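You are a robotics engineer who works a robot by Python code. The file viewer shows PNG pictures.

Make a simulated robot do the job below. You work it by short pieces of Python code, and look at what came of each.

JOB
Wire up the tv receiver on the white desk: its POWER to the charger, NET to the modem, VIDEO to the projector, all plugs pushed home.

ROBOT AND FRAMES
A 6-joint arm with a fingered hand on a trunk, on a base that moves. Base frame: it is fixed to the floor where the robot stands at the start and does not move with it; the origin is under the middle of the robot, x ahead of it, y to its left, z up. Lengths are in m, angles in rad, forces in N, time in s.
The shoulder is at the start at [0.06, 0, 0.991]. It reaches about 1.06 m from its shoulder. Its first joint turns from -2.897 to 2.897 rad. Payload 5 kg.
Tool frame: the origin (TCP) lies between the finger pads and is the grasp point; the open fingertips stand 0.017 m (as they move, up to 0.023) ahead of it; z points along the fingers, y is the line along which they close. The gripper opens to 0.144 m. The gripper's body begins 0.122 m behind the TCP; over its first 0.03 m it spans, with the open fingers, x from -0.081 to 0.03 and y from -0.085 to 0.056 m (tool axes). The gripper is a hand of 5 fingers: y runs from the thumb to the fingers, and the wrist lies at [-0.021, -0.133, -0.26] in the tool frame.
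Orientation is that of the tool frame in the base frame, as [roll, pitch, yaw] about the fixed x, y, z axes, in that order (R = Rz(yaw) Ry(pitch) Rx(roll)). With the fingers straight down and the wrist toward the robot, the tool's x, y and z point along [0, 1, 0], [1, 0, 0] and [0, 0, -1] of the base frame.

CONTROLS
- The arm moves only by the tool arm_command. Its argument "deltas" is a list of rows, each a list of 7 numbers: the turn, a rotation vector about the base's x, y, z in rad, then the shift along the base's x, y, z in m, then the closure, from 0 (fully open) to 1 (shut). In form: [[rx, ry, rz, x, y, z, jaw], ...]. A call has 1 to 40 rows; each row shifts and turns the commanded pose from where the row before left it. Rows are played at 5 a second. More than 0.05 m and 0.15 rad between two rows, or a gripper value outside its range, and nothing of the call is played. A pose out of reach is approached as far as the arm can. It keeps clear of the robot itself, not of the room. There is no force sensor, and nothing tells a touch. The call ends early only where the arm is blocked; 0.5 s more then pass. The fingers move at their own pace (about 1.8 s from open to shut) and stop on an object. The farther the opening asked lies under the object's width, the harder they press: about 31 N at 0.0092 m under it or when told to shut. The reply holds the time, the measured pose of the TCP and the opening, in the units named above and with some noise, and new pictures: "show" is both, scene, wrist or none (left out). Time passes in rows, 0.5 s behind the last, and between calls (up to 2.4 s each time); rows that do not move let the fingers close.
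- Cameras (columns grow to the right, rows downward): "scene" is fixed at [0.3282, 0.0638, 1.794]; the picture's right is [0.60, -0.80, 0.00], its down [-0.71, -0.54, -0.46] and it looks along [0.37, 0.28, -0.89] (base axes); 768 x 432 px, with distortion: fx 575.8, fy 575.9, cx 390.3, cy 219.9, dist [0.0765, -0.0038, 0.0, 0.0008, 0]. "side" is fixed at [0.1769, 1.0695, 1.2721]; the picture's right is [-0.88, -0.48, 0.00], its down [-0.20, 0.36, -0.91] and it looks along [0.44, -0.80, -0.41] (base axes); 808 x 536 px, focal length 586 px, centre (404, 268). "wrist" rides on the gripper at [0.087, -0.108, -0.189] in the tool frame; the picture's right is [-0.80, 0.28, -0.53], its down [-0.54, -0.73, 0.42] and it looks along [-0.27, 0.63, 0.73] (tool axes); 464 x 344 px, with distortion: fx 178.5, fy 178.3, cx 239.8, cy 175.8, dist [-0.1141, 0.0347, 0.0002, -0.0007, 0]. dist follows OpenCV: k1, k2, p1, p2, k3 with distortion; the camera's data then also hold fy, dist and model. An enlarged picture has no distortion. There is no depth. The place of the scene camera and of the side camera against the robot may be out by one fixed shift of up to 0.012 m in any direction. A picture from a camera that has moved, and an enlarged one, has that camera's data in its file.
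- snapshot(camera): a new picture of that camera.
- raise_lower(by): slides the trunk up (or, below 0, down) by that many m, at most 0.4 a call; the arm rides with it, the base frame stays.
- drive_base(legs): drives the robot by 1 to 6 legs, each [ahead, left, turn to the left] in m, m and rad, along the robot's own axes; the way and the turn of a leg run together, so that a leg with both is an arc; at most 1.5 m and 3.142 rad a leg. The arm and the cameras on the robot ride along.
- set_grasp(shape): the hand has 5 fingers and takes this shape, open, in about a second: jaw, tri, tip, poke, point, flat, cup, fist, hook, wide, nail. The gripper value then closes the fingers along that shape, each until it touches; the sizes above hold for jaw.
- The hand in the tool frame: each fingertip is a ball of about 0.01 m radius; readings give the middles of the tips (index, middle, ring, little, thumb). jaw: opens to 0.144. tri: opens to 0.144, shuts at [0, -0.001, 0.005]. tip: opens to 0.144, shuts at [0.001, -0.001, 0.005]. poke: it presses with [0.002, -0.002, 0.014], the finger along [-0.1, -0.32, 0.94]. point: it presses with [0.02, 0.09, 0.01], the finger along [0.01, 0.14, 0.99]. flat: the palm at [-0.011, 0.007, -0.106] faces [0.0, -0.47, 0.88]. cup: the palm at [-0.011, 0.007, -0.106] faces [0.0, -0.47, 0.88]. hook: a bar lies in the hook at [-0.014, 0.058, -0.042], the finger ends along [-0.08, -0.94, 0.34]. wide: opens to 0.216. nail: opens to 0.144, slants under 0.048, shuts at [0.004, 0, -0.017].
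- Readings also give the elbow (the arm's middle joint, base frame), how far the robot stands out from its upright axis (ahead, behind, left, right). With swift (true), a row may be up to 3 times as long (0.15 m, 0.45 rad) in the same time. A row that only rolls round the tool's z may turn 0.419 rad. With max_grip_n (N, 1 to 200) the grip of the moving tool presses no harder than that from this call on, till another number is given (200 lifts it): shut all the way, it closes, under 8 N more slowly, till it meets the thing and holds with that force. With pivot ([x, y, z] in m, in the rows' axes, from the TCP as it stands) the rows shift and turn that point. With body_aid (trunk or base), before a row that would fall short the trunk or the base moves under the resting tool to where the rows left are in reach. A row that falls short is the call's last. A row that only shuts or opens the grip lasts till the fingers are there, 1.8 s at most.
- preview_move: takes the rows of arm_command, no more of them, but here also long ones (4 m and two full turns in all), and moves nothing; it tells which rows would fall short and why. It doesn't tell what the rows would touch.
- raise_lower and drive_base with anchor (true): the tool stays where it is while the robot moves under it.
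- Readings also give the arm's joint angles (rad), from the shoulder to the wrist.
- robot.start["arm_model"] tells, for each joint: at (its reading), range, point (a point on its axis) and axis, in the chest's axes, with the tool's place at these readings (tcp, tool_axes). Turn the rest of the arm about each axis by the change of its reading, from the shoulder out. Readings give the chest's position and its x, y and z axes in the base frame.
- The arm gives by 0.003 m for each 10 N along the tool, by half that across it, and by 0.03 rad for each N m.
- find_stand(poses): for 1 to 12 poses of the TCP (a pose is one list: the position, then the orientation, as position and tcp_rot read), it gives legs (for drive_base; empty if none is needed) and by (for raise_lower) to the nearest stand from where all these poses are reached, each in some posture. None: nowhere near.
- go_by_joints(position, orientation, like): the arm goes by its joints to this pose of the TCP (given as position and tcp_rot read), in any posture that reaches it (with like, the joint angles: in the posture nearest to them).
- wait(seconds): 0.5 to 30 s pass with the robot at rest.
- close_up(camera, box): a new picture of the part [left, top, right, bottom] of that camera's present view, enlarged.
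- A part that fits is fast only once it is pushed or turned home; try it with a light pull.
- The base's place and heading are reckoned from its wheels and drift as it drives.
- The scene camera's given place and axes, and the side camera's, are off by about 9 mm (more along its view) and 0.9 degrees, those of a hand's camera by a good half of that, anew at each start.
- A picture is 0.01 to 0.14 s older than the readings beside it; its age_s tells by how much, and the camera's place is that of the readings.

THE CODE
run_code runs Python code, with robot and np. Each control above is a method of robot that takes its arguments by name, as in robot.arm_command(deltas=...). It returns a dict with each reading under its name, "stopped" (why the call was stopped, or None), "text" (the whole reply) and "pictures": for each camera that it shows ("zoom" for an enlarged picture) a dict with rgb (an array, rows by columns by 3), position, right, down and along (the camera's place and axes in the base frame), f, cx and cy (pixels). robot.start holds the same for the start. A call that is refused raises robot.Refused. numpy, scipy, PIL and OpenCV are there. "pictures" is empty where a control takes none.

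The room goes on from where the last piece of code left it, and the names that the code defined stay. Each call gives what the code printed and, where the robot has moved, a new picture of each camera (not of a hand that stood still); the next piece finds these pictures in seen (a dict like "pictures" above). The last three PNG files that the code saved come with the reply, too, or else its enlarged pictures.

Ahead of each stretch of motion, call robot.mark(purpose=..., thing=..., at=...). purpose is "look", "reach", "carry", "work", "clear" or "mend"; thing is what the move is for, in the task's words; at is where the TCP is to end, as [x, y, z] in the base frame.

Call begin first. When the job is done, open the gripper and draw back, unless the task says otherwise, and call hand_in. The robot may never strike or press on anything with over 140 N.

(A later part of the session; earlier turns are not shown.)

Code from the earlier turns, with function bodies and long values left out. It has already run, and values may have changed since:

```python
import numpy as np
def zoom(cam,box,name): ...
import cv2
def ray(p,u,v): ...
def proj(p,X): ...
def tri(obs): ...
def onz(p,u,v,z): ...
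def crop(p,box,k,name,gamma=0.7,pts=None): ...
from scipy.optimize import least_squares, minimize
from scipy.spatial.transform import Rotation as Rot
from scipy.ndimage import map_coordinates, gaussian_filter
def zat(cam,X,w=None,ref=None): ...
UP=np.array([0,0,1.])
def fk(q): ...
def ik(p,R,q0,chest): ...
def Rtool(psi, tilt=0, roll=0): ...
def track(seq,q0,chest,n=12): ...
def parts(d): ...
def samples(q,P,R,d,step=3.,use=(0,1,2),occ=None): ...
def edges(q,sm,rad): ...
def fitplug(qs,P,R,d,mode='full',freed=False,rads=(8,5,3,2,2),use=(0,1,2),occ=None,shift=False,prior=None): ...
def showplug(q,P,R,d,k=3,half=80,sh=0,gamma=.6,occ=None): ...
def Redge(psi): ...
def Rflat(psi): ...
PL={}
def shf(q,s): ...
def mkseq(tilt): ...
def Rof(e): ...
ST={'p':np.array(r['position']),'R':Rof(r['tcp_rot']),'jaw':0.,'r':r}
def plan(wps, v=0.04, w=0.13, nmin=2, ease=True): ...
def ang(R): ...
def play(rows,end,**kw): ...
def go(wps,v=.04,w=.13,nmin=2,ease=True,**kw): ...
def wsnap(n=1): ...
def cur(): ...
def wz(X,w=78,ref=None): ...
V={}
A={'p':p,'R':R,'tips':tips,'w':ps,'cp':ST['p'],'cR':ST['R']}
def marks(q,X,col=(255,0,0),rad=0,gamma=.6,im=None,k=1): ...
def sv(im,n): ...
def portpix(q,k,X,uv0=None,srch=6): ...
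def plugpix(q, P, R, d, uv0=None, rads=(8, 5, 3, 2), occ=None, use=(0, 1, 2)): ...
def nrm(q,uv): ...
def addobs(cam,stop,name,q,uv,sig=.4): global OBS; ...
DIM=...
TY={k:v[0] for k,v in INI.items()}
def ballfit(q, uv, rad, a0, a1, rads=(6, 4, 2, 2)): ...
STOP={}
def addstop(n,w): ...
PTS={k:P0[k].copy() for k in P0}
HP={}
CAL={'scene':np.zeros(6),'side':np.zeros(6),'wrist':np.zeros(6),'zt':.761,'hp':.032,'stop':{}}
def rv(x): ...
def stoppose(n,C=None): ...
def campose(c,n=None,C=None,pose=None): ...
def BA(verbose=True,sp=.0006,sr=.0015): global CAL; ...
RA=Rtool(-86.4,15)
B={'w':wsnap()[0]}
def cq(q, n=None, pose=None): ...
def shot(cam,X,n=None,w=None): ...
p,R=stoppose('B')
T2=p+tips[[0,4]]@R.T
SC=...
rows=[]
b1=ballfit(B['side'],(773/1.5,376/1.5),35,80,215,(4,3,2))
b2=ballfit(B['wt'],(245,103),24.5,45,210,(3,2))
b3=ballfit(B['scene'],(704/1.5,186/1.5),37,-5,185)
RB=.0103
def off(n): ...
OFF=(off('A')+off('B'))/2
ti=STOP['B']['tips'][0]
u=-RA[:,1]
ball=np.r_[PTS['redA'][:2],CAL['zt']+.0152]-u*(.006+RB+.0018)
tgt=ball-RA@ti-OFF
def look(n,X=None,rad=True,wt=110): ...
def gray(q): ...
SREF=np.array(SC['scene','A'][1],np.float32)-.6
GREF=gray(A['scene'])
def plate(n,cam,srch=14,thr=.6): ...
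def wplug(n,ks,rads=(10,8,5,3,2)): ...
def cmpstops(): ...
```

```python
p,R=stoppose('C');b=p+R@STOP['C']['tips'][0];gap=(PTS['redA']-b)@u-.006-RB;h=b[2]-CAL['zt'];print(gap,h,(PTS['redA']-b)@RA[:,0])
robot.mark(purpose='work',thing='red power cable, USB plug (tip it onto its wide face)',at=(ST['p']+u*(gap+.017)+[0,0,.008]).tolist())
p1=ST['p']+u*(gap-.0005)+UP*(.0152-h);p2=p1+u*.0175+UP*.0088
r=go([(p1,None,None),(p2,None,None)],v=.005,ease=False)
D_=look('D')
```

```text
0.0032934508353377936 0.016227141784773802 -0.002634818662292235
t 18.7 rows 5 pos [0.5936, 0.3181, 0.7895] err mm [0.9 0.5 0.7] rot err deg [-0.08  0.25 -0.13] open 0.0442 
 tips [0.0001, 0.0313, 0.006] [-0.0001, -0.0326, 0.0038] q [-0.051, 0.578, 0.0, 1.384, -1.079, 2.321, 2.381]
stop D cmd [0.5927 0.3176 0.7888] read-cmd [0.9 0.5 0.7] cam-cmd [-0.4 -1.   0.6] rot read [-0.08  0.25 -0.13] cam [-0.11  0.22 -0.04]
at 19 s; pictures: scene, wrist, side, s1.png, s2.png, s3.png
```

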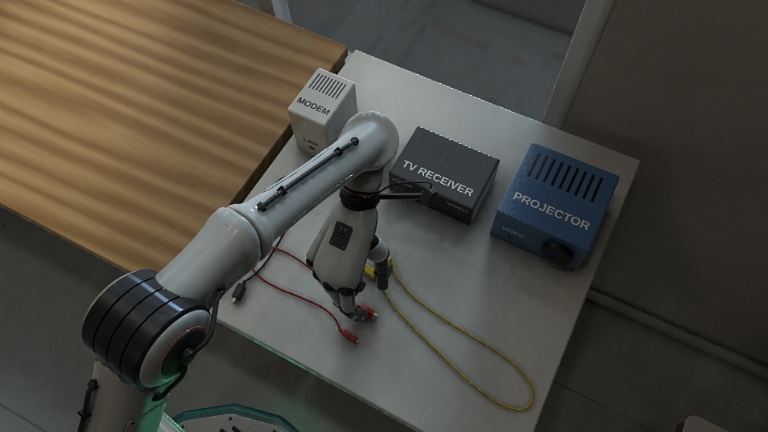

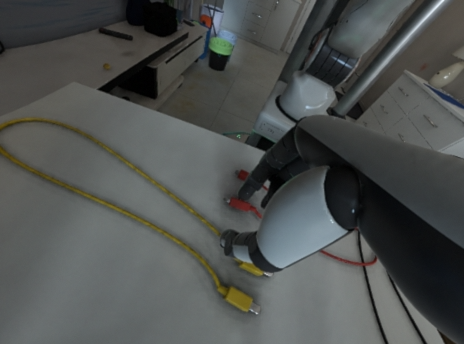

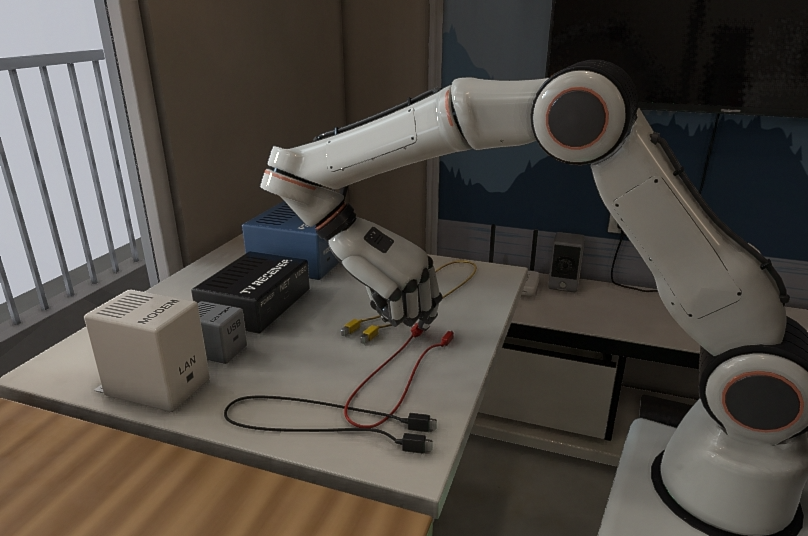

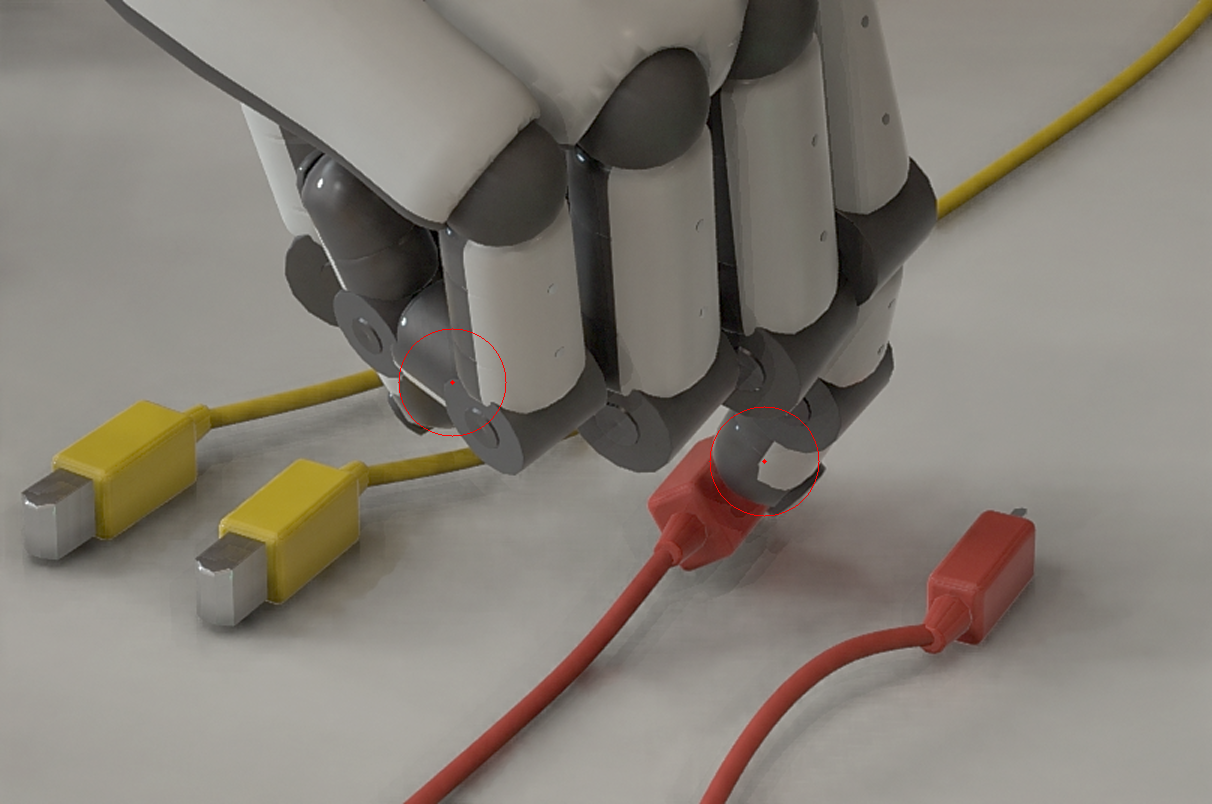

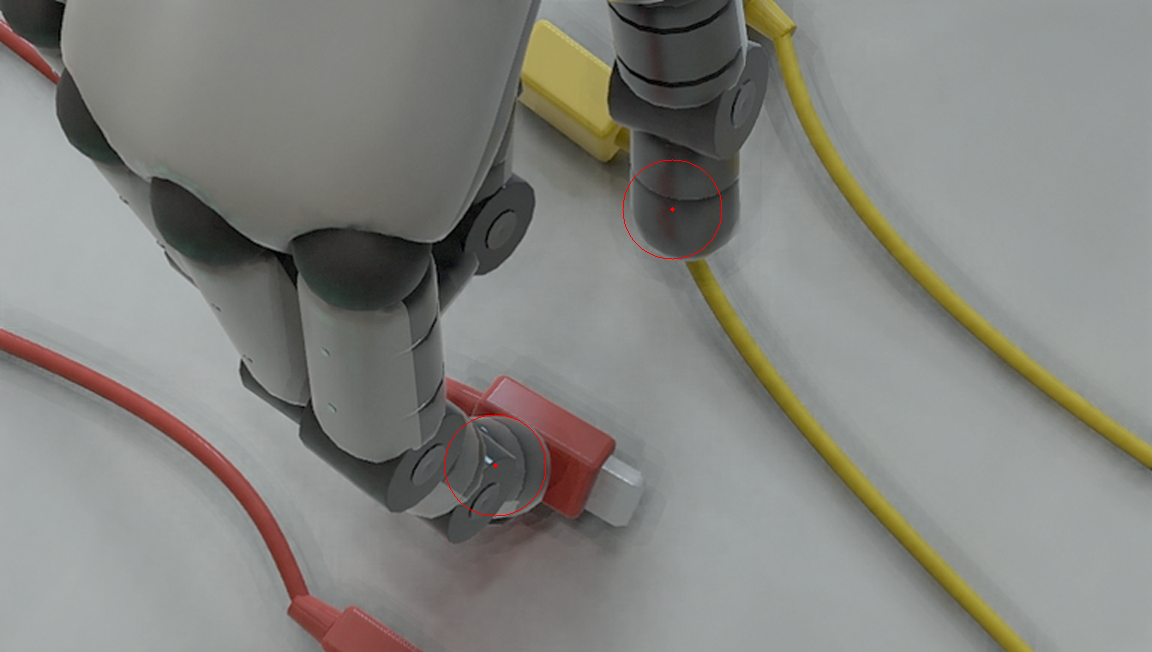

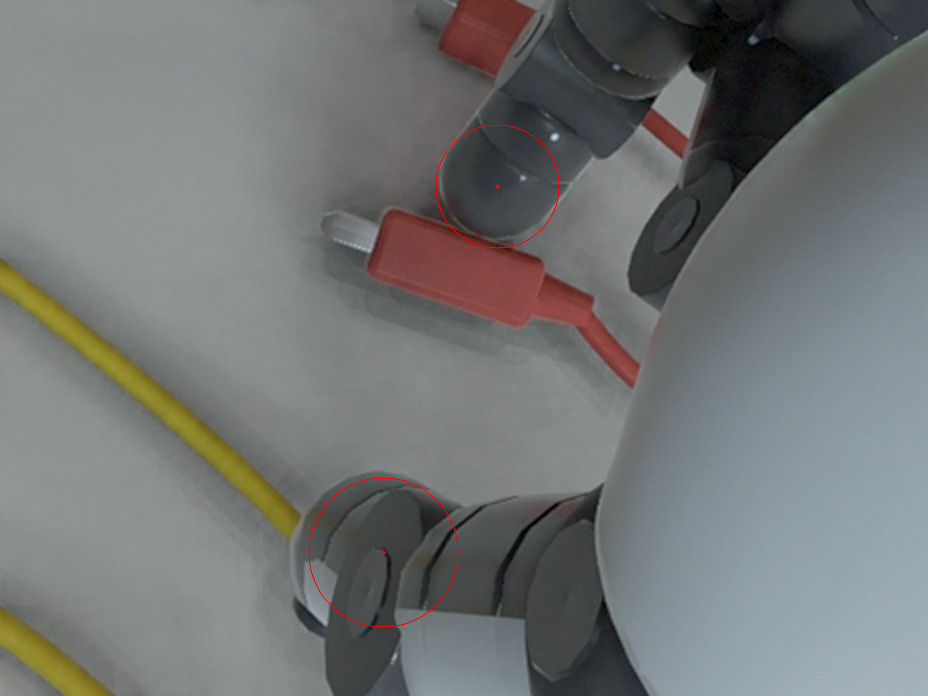

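```python
for c in ('scene','side'):plate('D',c)
_=wplug('D',['yelFar'])
BA(False,sp=.0007,sr=.001)
for k in DIM: DIM[k]=DIM[k]*.987
def rec(q,n): return cq(q,n)
def occf(n,extra=2):
    p,R=stoppose(n);t=STOP[n]['tips'];pts=[];rs=[]
    for i,sg,r0 in ((0,1,.0105),(4,-1,.0117)):
        for s in np.arange(0,.05,.004):
            pts.append(p+R@(t[i]+np.array([0,sg*.62*min(s,.03),-.78*s])));rs.append(r0+(.003 if s>.012 else 0))
    pts=np.array(pts);rs=np.array(rs);cache={}
    def occ(q,x):
        key=(id(q['rgb']),q['cx'],q['cy'])
        if key not in cache:
            dep=(pts-q['position'])@q['along'];cache[key]=(proj(q,pts),rs*q['f']/dep+extra)
        uv,rr=cache[key];return (np.linalg.norm(uv-x,axis=1)<rr).any()
    return occ
def pfit(n,P,R,ty,cams=('wt','side','scene'),mode='full',rads=(12,8,5,3,2,2),shift=True,name='s1.png',prior=(.003,.3),noocc=False):
    qs=[cq(V[n][c],n) for c in cams];oc=None if noocc else occf(n)
    P,R,d,sh,e=fitplug(qs,P,R,DIM[ty],mode,rads=rads,occ=oc,prior=prior)
    if shift: _,R,d,sh,e=fitplug(qs,P,R,DIM[ty],mode,rads=(3,2,2),occ=oc,shift=True,prior=(.0003,.3))
    sv(np.hstack([showplug(q,P,R,DIM[ty],2.4,110,s,occ=oc) for q,s in zip(qs,sh)]),name)
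    print('front',P,'yaw/pitch/roll',ang(R),'mid height',round((P-R[:,0]*.014)[2]-CAL['zt'],4),'e',round(e,2),'shifts',sh.round(1).tolist())
    return P,R
R1=PL['redA'][1];sg=np.sign(np.cross(UP,u)@R1[:,0]);R1=rv(R1[:,0]*sg*np.radians(40))@R1
P1=np.r_[PTS['redA'][:2],CAL['zt']+.0098]+u*.008+R1[:,0]*.014
P1,R1=pfit('D',P1,R1,'redA')
p,R=stoppose('D');b=p+R@STOP['D']['tips'][0];print('ball in plug frame',R1.T@(b-P1),'ball h',b[2]-CAL['zt'],'moved',(P1-R1[:,0]*.014-PTS['redA'])@u)
```

```text
plate D scene [ 5.51 -2.2 ] 0.91
plate D side [-0.79 -5.46] 0.85
yelFar [ 4.7 -5.7] 0.46
front [0.5735 0.2985 0.7708] yaw/pitch/roll [-82.92  -3.14  58.67] mid height 0.0101 e 0.21 shifts [[0.0, 0.0], [0.6, -2.3], [1.3, 0.7]]
ball in plug frame [-0.0159  0.0058  0.0148] ball h 0.022809592654407074 moved 0.012293696046044293
at 19 s; pictures: s1.png
```

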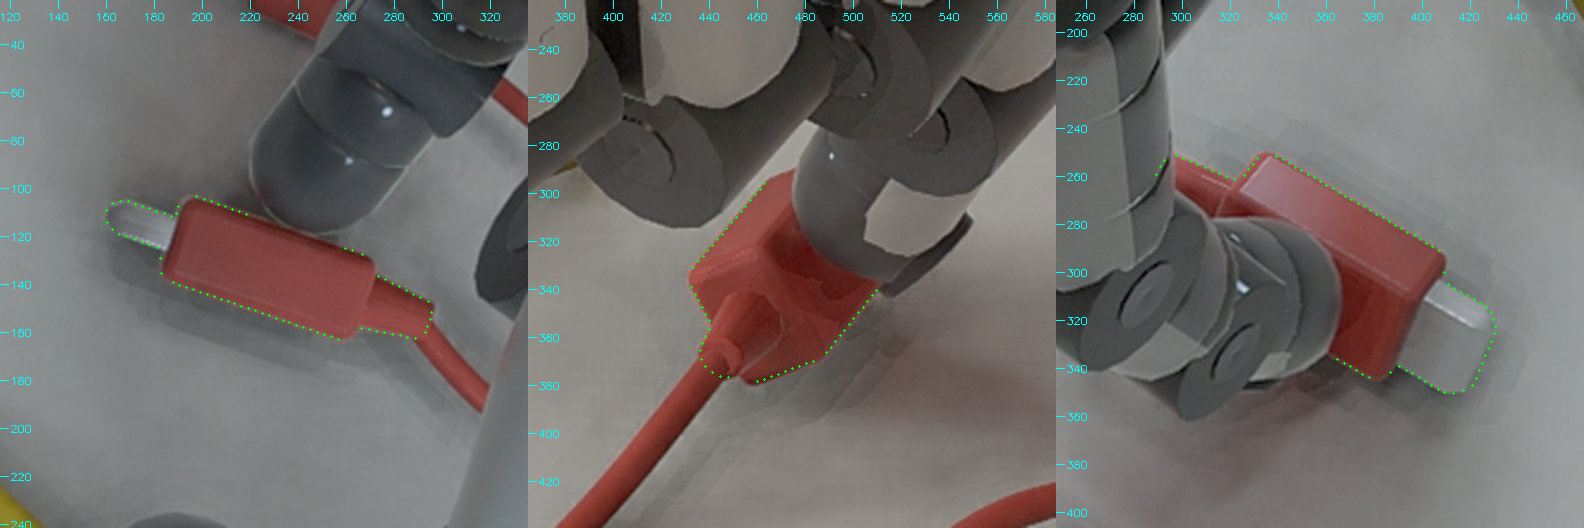

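```python
robot.mark(purpose='work',thing='red power cable, USB plug (tip it onto its wide face)',at=(ST['p']+u*.016-UP*.002).tolist())
p1=ST['p']+u*.002-UP*.0008;p2=p1+u*.008-UP*.0002;p3=p2+u*.006-UP*.001
r=go([(p1,None,None),(p2,None,None),(p3,None,None)],v=.003,ease=False)
E_=look('E')
```

```text
t 20.2 rows 6 pos [0.6078, 0.3192, 0.7884] err mm [-0.8  0.6  1.6] rot err deg [-0.09  0.36 -0.16] open 0.0441 
 tips [0.0001, 0.0313, 0.006] [-0.0001, -0.0326, 0.0038] q [-0.051, 0.628, 0.0, 1.311, -1.112, 2.37, 2.342]
stop E cmd [0.6086 0.3186 0.7868] read-cmd [-0.8  0.6  1.6] cam-cmd [-0.6 -0.9  1.6] rot read [-0.09  0.36 -0.16] cam [-0.19  0.24 -0.14]
at 20 s; pictures: scene, wrist, side, s1.png, s2.png, s3.png
```

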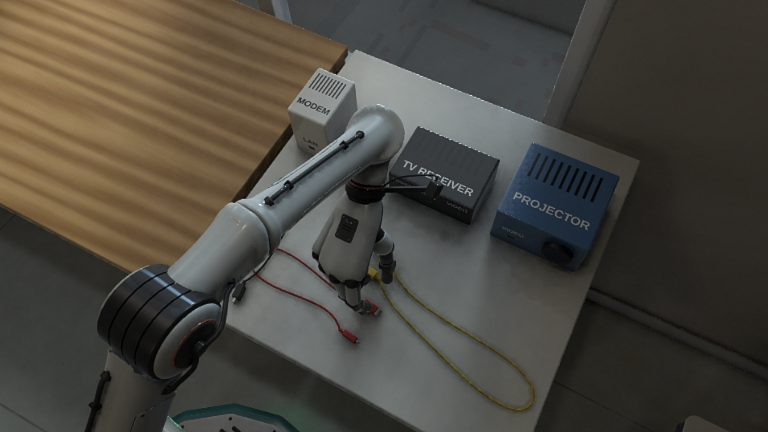

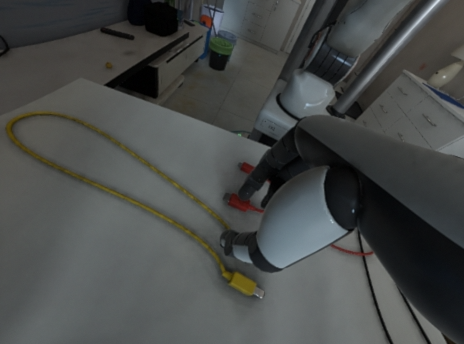

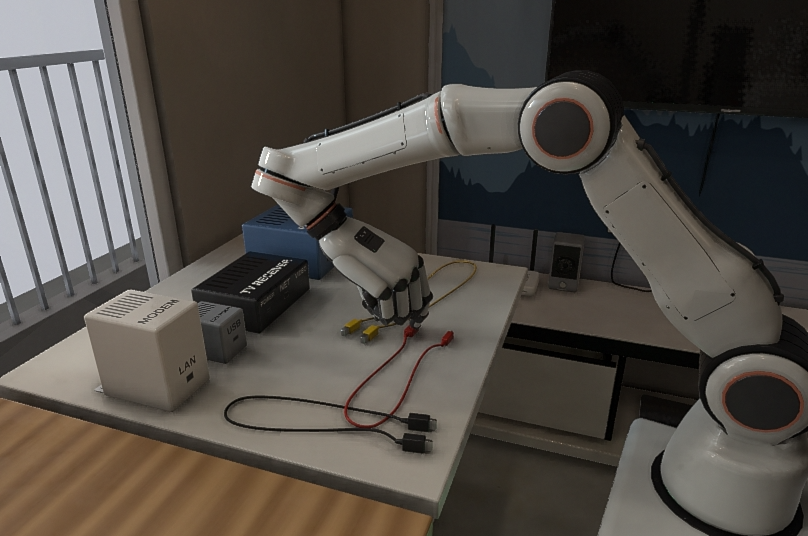

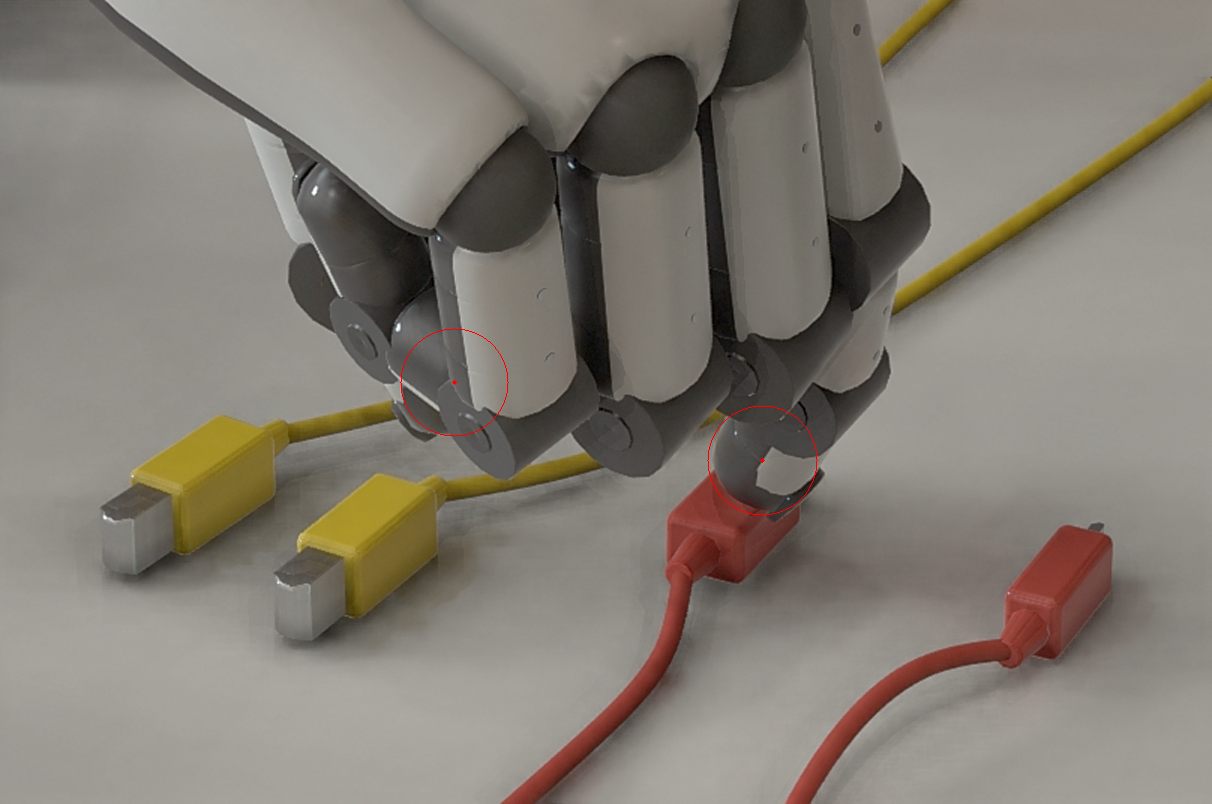

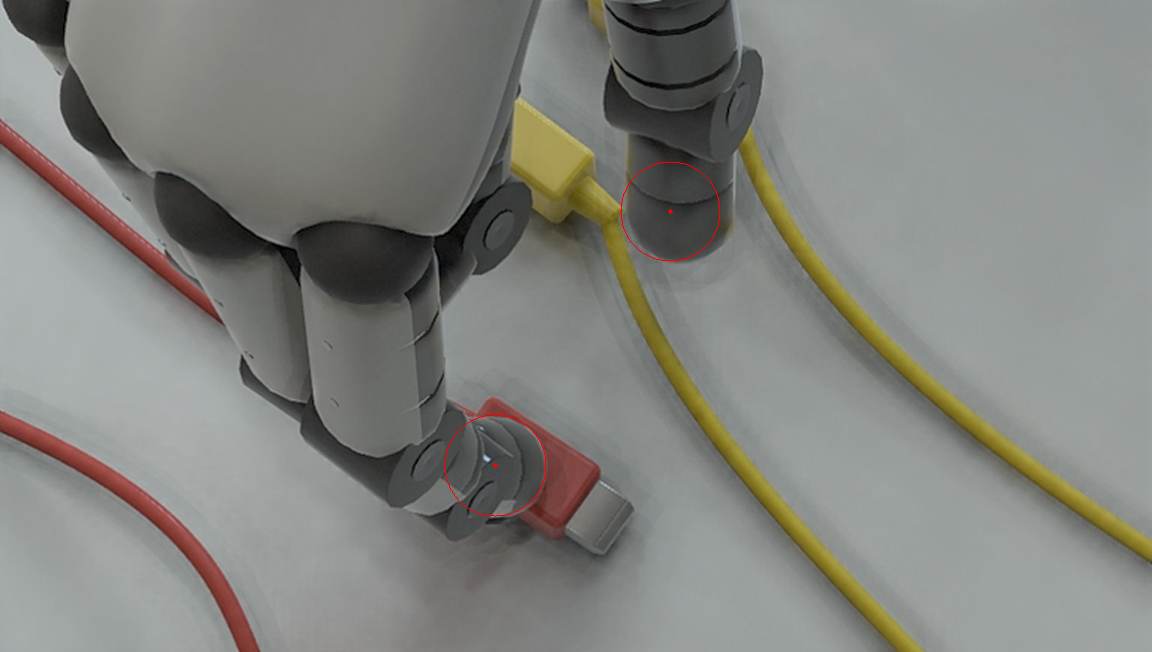

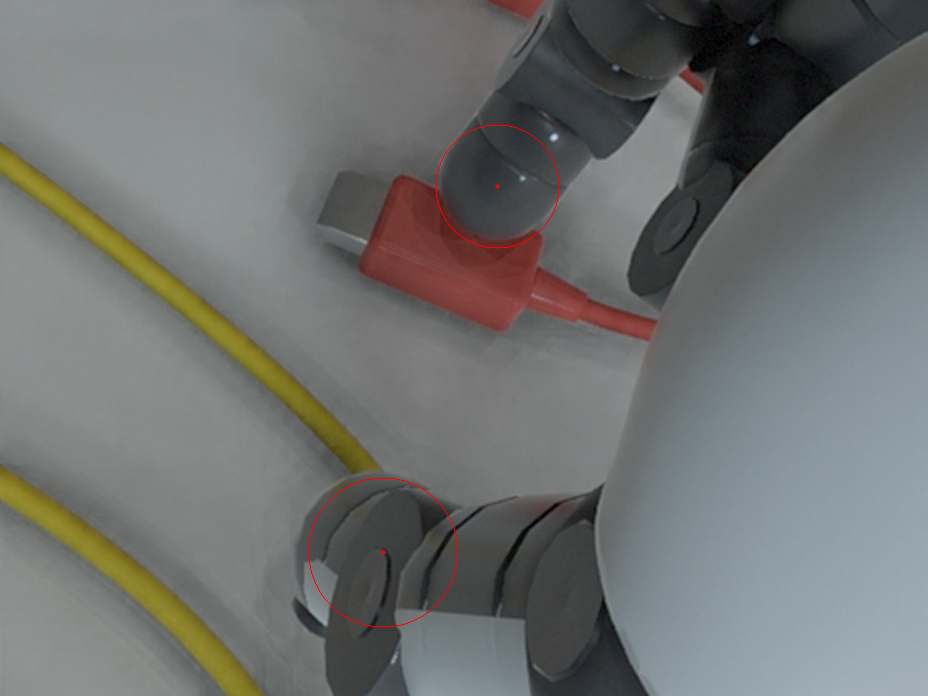

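```python
for c in ('scene','side'):plate('E',c)
_=wplug('E',['yelFar'])
BA(False,sp=.0007,sr=.001);cmpstops();print(CAL['zt'],CAL['scene'][:3],CAL['side'][:3],CAL['wrist'][:3])
R1=Rflat(-87);P1=np.r_[PTS['redA'][:2],CAL['zt']+.006]+u*.023+R1[:,0]*.014
P1,R1=pfit('E',P1,R1,'redA')
p,R=stoppose('E');b=p+R@STOP['E']['tips'][0];print('ball in plug frame',R1.T@(b-P1),'ball h',b[2]-CAL['zt'],'moved',(P1-R1[:,0]*.014-PTS['redA'])@u)
```

```text
plate E scene [ 3.56 -1.31] 0.91
plate E side [-1.19 -0.94] 0.86
yelFar [ 2.5 -1.8] 0.27
A true-cmd [0.  1.2 0.6] true-read [-0.6  0.7  1.5] true-cam [-0.8  1.6 -1. ] rot-cmd [ 0.14  0.   -0.03]
B true-cmd [ 0.6 -0.9  1.2] true-read [-0.4 -1.   1.5] true-cam [-0.3 -0.2 -0.3] rot-cmd [-0.21  0.12  0.07]
C true-cmd [-1.  -0.9  1.4] true-read [-0.6 -1.5  0.7] true-cam [-0.2 -0.   0.6] rot-cmd [-0.17  0.22 -0.1 ]
D true-cmd [ 0.3 -1.5  1.2] true-read [-0.6 -2.   0.5] true-cam [ 0.8 -0.5  0.6] rot-cmd [-0.09  0.17 -0.03]
E true-cmd [-0.2 -1.2  1.6] true-read [ 0.7 -1.9 -0. ] true-cam [ 0.4 -0.3  0. ] rot-cmd [-0.18  0.26 -0.15]
0.7615133342699403 [ 0.0101 -0.0004 -0.0191] [ 0.0057 -0.0002 -0.003 ] [-0.0036  0.0058  0.0109]
front [0.5842 0.299  0.7671] yaw/pitch/roll [-86.88  -1.72  -3.77] mid height 0.006 e 0.23 shifts [[0.0, 0.0], [0.1, -0.5], [0.2, 0.3]]
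ball in plug frame [-0.0156 -0.0071  0.0147] ball h 0.021266840675601695 moved 0.024173991239572083
at 20 s; pictures: s1.png
```

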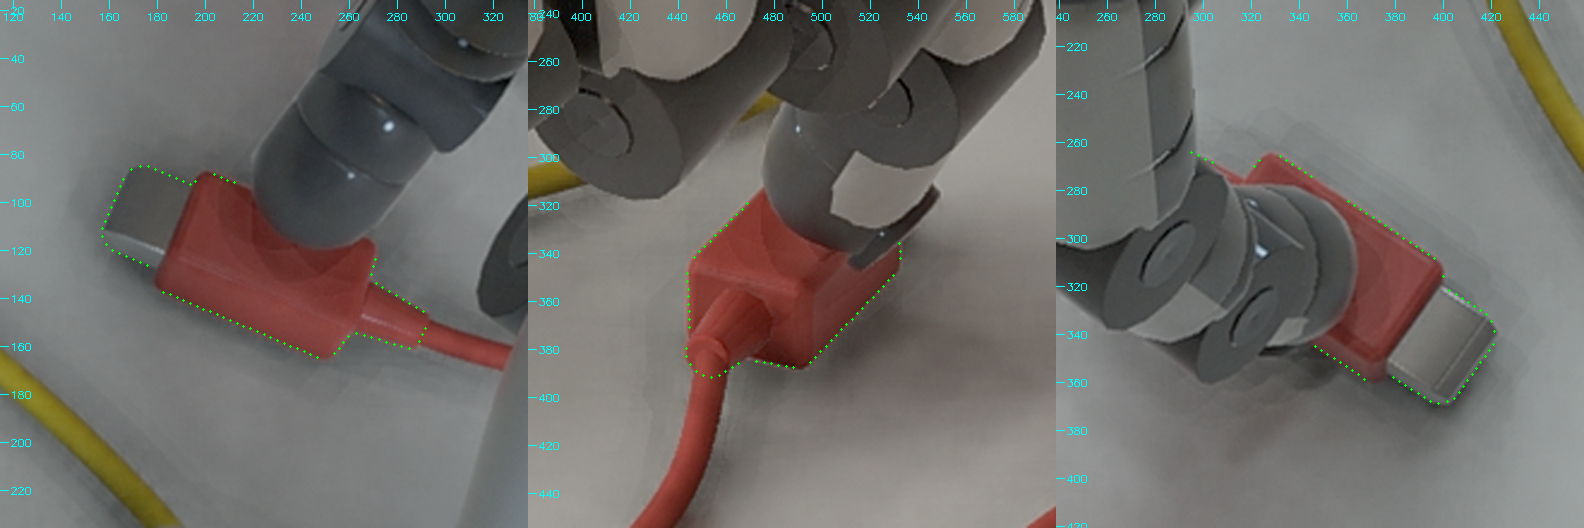

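```python
psi=ang(R1)[0];RG=Rtool(psi,15)
tm=np.array([0,-.0005,.005])   # middle between the tips in the tool frame
a_=Rflat(psi)[:,0];G=P1-a_*.016
oE=stoppose('E')[0]-STOP['E']['cp']
tgt=G-RG@tm-oE;tgt[2]=ST['p'][2]-.0117;print(tgt,ST['p'])
robot.mark(purpose='reach',thing='red power cable, USB plug',at=tgt.tolist())
p0=ST['p'].copy()
r=go([(p0+(tgt-p0)*[.3,.3,0]+UP*.003,None,.72),(np.r_[(p0+(tgt-p0)*.92)[:2],p0[2]-.001],RG,.80),(tgt,RG,.81)],v=.008,ease=False)
F_=look('F')
```

```text
[0.583  0.3175 0.7751] [0.6086 0.3186 0.7868]
t 21.9 rows 5 pos [0.5834, 0.318, 0.7774] err mm [0.4 0.5 2.3] rot err deg [-0.18 -0.15 -0.11] open 0.0254 
 tips [0.0008, 0.0233, 0.0057] [0.0012, -0.023, 0.0042] q [-0.051, 0.56, 0.0, 1.442, -1.026, 2.251, 2.445]
stop F cmd [0.583  0.3175 0.7751] read-cmd [0.4 0.5 2.3] cam-cmd [-0.3 -1.6  2.6] rot read [-0.18 -0.15 -0.11] cam [-0.26 -0.13 -0.13]
at 22 s; pictures: scene, wrist, side, s1.png, s2.png, s3.png
```

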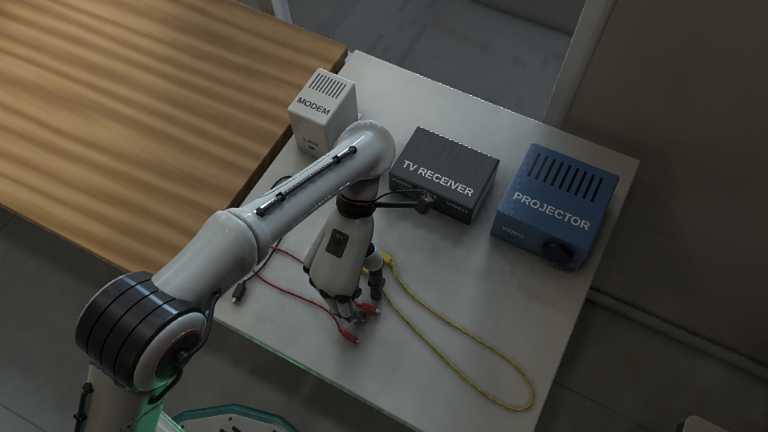

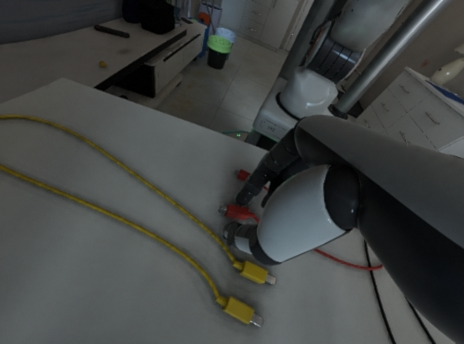

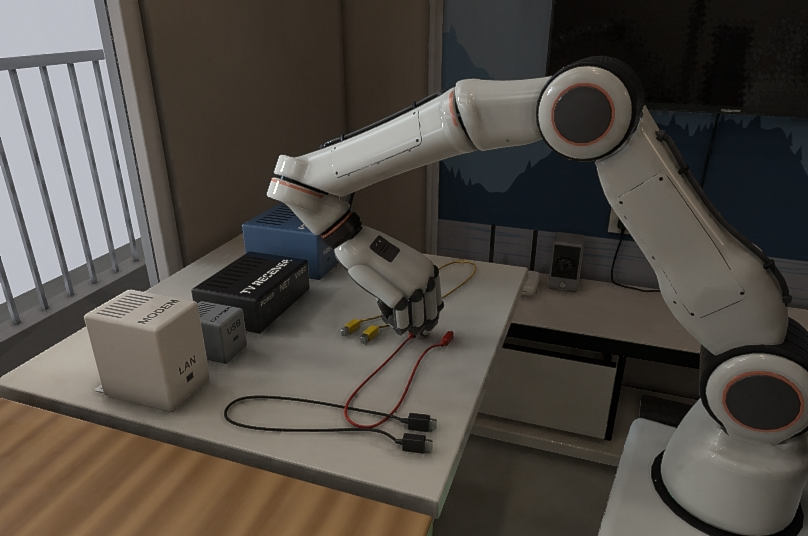

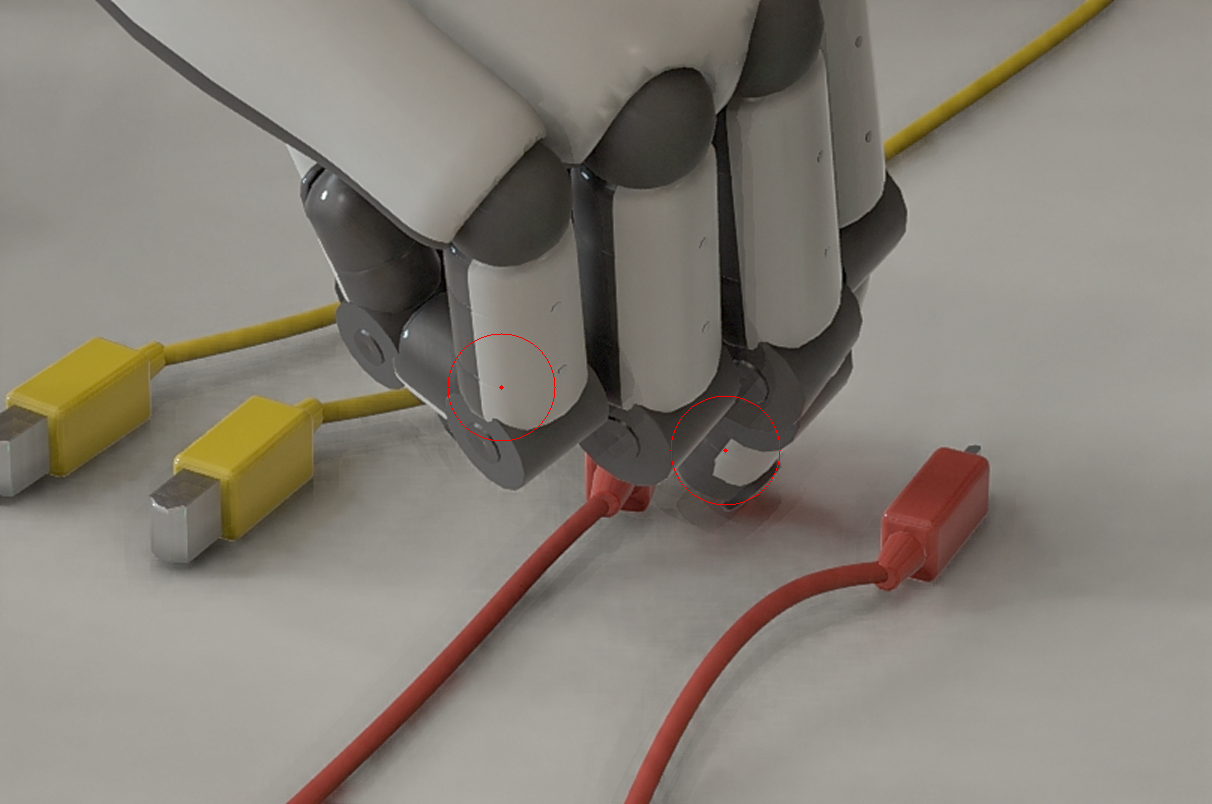

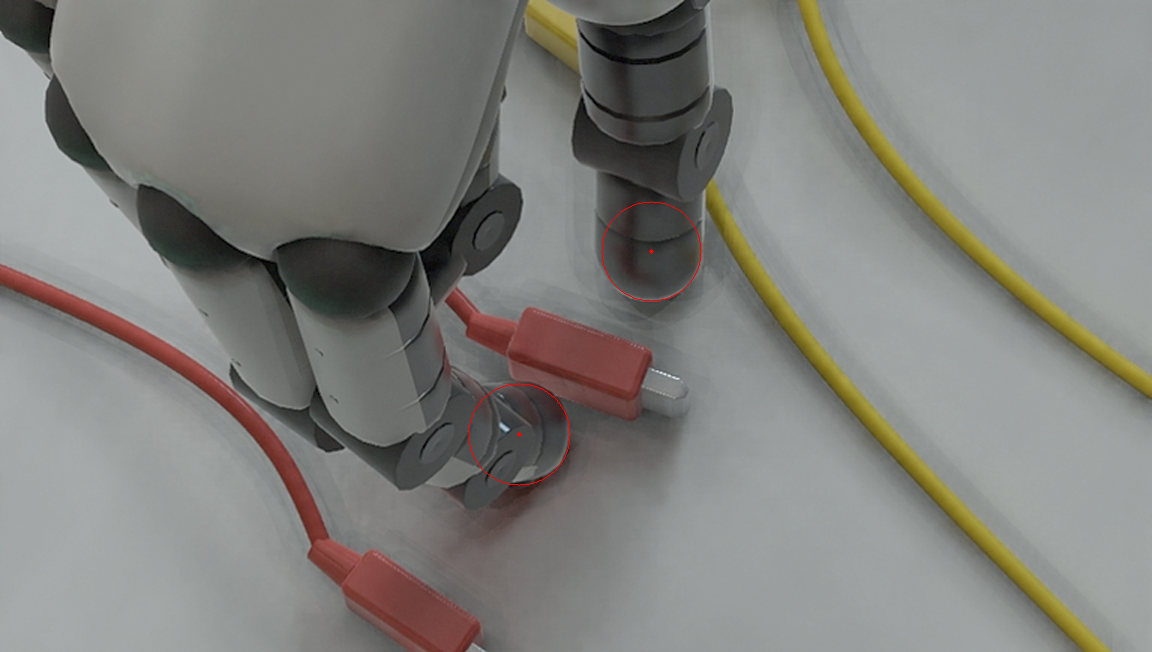

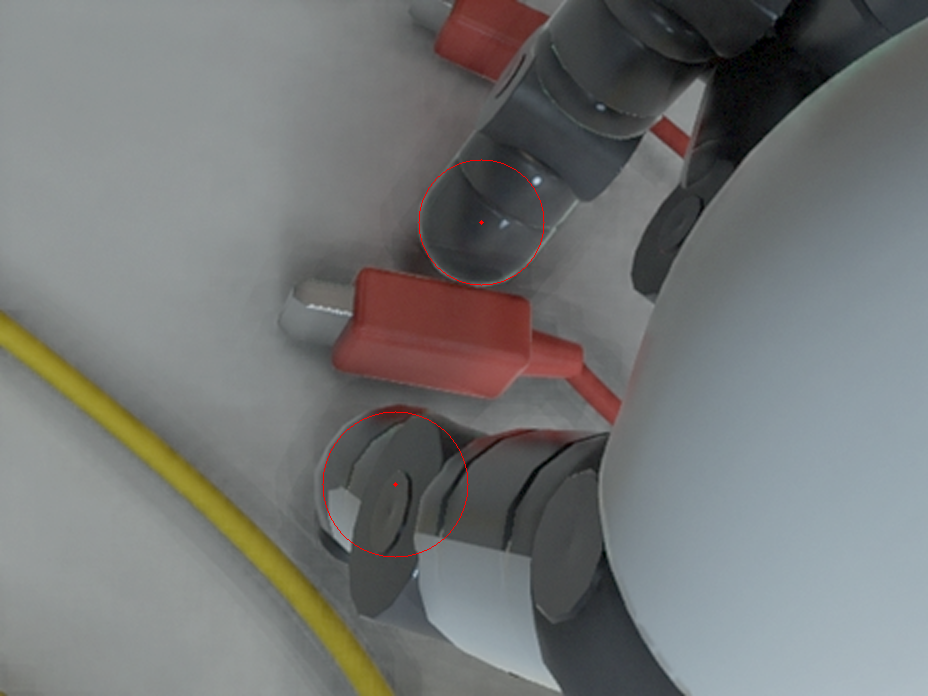

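```python
for c in ('scene','side'):plate('F',c)
_=wplug('F',['yelFar','yelNear'])
BA(False,sp=.0007,sr=.001);print(CAL['zt'],stoppose('F')[0],stoppose('F')[0]-STOP['F']['cp'])
R1=Redge(-74);P1=np.r_[.585,.298,CAL['zt']+.0077]
P1,R1=pfit('F',P1,R1,'redA',cams=('wt','scene'),rads=(16,12,8,5,3,2,2))
RI,RT=.0098,.0111
def Rhand(psi,tilt,rho): return (Rot.from_euler('z',psi,degrees=True)*Rot.from_euler('x',-rho,degrees=True)*Rot.from_euler('y',-tilt,degrees=True)*Rot.from_euler('x',180,degrees=True)).as_matrix()
def rollpath(W,T,sep,phis,b0=15,hO=lambda f:.0142-.0018*np.clip((f-55)/35,0,1),dz=.0015,hP=.0106):
    # cross-section, pivot at origin, u toward the index; returns phi, P centre, hand roll, O centre, gap at O, friction angle at P
    out=[];rho0=None
    for f in phis:
        fr=np.radians(f);rho=20.
        for it in range(30):
            be=np.radians(b0+((rho0-rho) if rho0 is not None else 0));d=min(max(0,RI*(fr-be)),T);n=max(fr,be)
            c=np.array([W*np.sin(fr)-d*np.cos(fr),W*np.cos(fr)+d*np.sin(fr)]);P=c+RI*np.array([np.sin(n),np.cos(n)])
            ln=np.arcsin((P[1]-hO(f))/sep);rho=np.degrees(ln+dz/sep)
        if rho0 is None:rho0=rho
        O=P-sep*np.array([np.cos(ln),np.sin(ln)]);lo=np.array([O[0]*np.cos(fr)-O[1]*np.sin(fr),O[0]*np.sin(fr)+O[1]*np.cos(fr)])
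        gap=np.linalg.norm(lo-np.clip(lo,[-T,0],[0,W]))-RT
        out.append([f,*P,rho,*O,gap,np.degrees(n-np.arctan2(c[0],c[1])),d,*c])
    return np.array(out)
rp=rollpath(.0154,.012,.0378,np.arange(0,91,10))
print((rp*[1,1e3,1e3,1,1e3,1e3,1e3,1,1e3,1e3,1e3]).round(1))
```

```text
plate F scene [-1.66 -2.68] 0.9
plate F side [-0.77 -1.72] 0.85
yelFar [-3.5 -1.1] 0.27
yelNear [-2.9  5.3] 1.1
0.7612973717614837 [0.5825 0.3162 0.7783] [-0.0004 -0.0013  0.0032]
front [0.5833 0.2992 0.7694] yaw/pitch/roll [-73.18   0.4   89.22] mid height 0.008 e 0.23 shifts [[0.0, 0.0], [0.2, 0.1]]
[[  0.    2.5  24.9  18.7 -33.7  14.2  10.6  15.    0.    0.   15.4]
 [ 10.    5.3  24.6  18.3 -31.1  14.2  10.    5.4   0.    2.7  15.2]
 [ 20.    8.1  23.9  17.1 -28.5  14.2   8.5   2.2   0.6   4.7  14.7]
 [ 30.   10.9  22.8  15.5 -26.   14.2   6.5   7.5   2.    6.   14.3]
 [ 40.   13.6  21.5  13.4 -23.5  14.2   4.6  12.3   3.4   7.3  14. ]
 [ 50.   16.3  19.7  10.7 -21.1  14.2   3.2  16.7   4.6   8.8  13.4]
 [ 60.   18.9  17.7   7.9 -18.7  13.9   2.1  20.8   5.9  10.4  12.8]
 [ 70.   21.3  15.3   5.1 -16.5  13.4   1.5  24.7   7.1  12.   11.9]
 [ 80.   23.4  12.4   1.6 -14.4  12.9   1.3  28.    8.2  13.7  10.7]
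 [ 90.   25.2   9.2  -2.6 -12.5  12.4   1.4  30.8   9.2  15.4   9.2]]
at 22 s; pictures: s1.png
```

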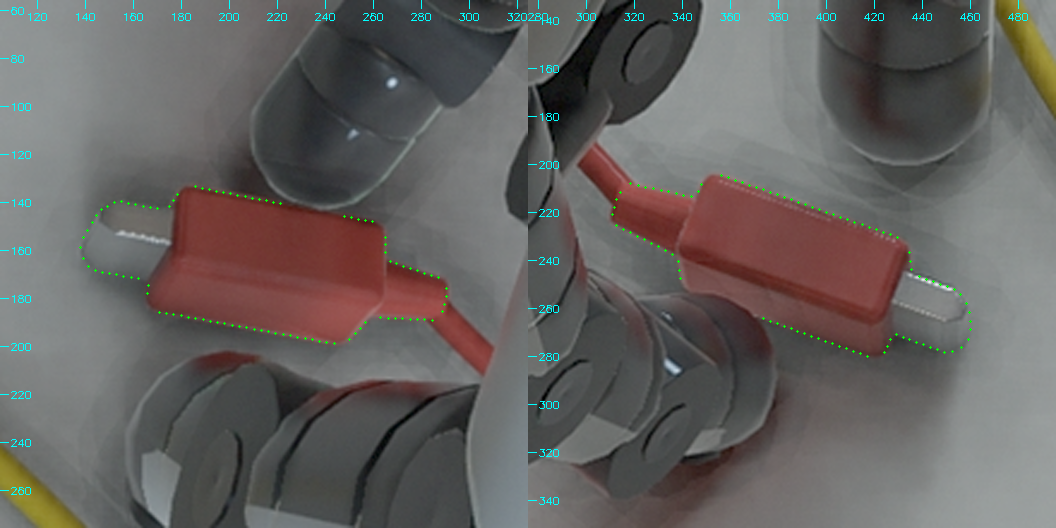

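```python
JOB={}
def setup(ty,P,R,tilt,back=.016):
    psi=ang(R)[0];a=Rflat(psi)[:,0];u=-Rflat(psi)[:,1];W,T=DIM[ty][1:3]
    piv=P-a*back+u*T/2;piv[2]=CAL['zt']
    JOB.update(ty=ty,psi=psi,a=a,u=u,W=W,T=T,piv=piv,tilt=tilt)
def handat(Puw,rho,ti,o):
    R=Rhand(JOB['psi'],JOB['tilt'],rho);return JOB['piv']+JOB['u']*Puw[0]+UP*Puw[1]-R@ti-o,R
setup('redA',P1,R1,8)
OFF=np.array([-.0002,-.0012,.0014])
rp=rollpath(JOB['W'],JOB['T'],.0368,np.arange(0,91,10));ti=np.array([.0008,.0187,.0058])
ps_,Rs=handat(rp[0,1:3]+[0,.003],rp[0,3],ti,OFF)
pm_,Rm_=handat([.013,.025],12,np.array([.0008,.0233,.0057]),OFF)
print(ST['p'],pm_,ps_)
robot.mark(purpose='mend',thing='red power cable, USB plug',at=ps_.tolist())
r=go([(pm_,Rhand(-78,10,12),.81),(ps_,Rs,.875)],v=.01,w=.1,ease=False)
G_=look('G')
```

```text
[0.583  0.3175 0.7751] [0.5832 0.3187 0.7855] [0.589  0.3205 0.7869]
t 23.4 rows 5 pos [0.5861, 0.3212, 0.7866] err mm [-2.9  0.7 -0.3] rot err deg [-0.21 -3.38 -1.64] open 0.0213 
 tips [0.0021, 0.0139, 0.0044] [0.0009, -0.0145, 0.0028] q [-0.073, 0.737, 0.0, 1.229, -1.597, 2.852, 1.688]
stop G cmd [0.589  0.3205 0.7869] read-cmd [-2.9  0.7 -0.3] cam-cmd [-2.9 -0.6 -0.1] rot read [-0.21 -3.38 -1.64] cam [-0.18 -3.55 -1.58]
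at 23 s; pictures: scene, wrist, side, s1.png, s2.png, s3.png
```

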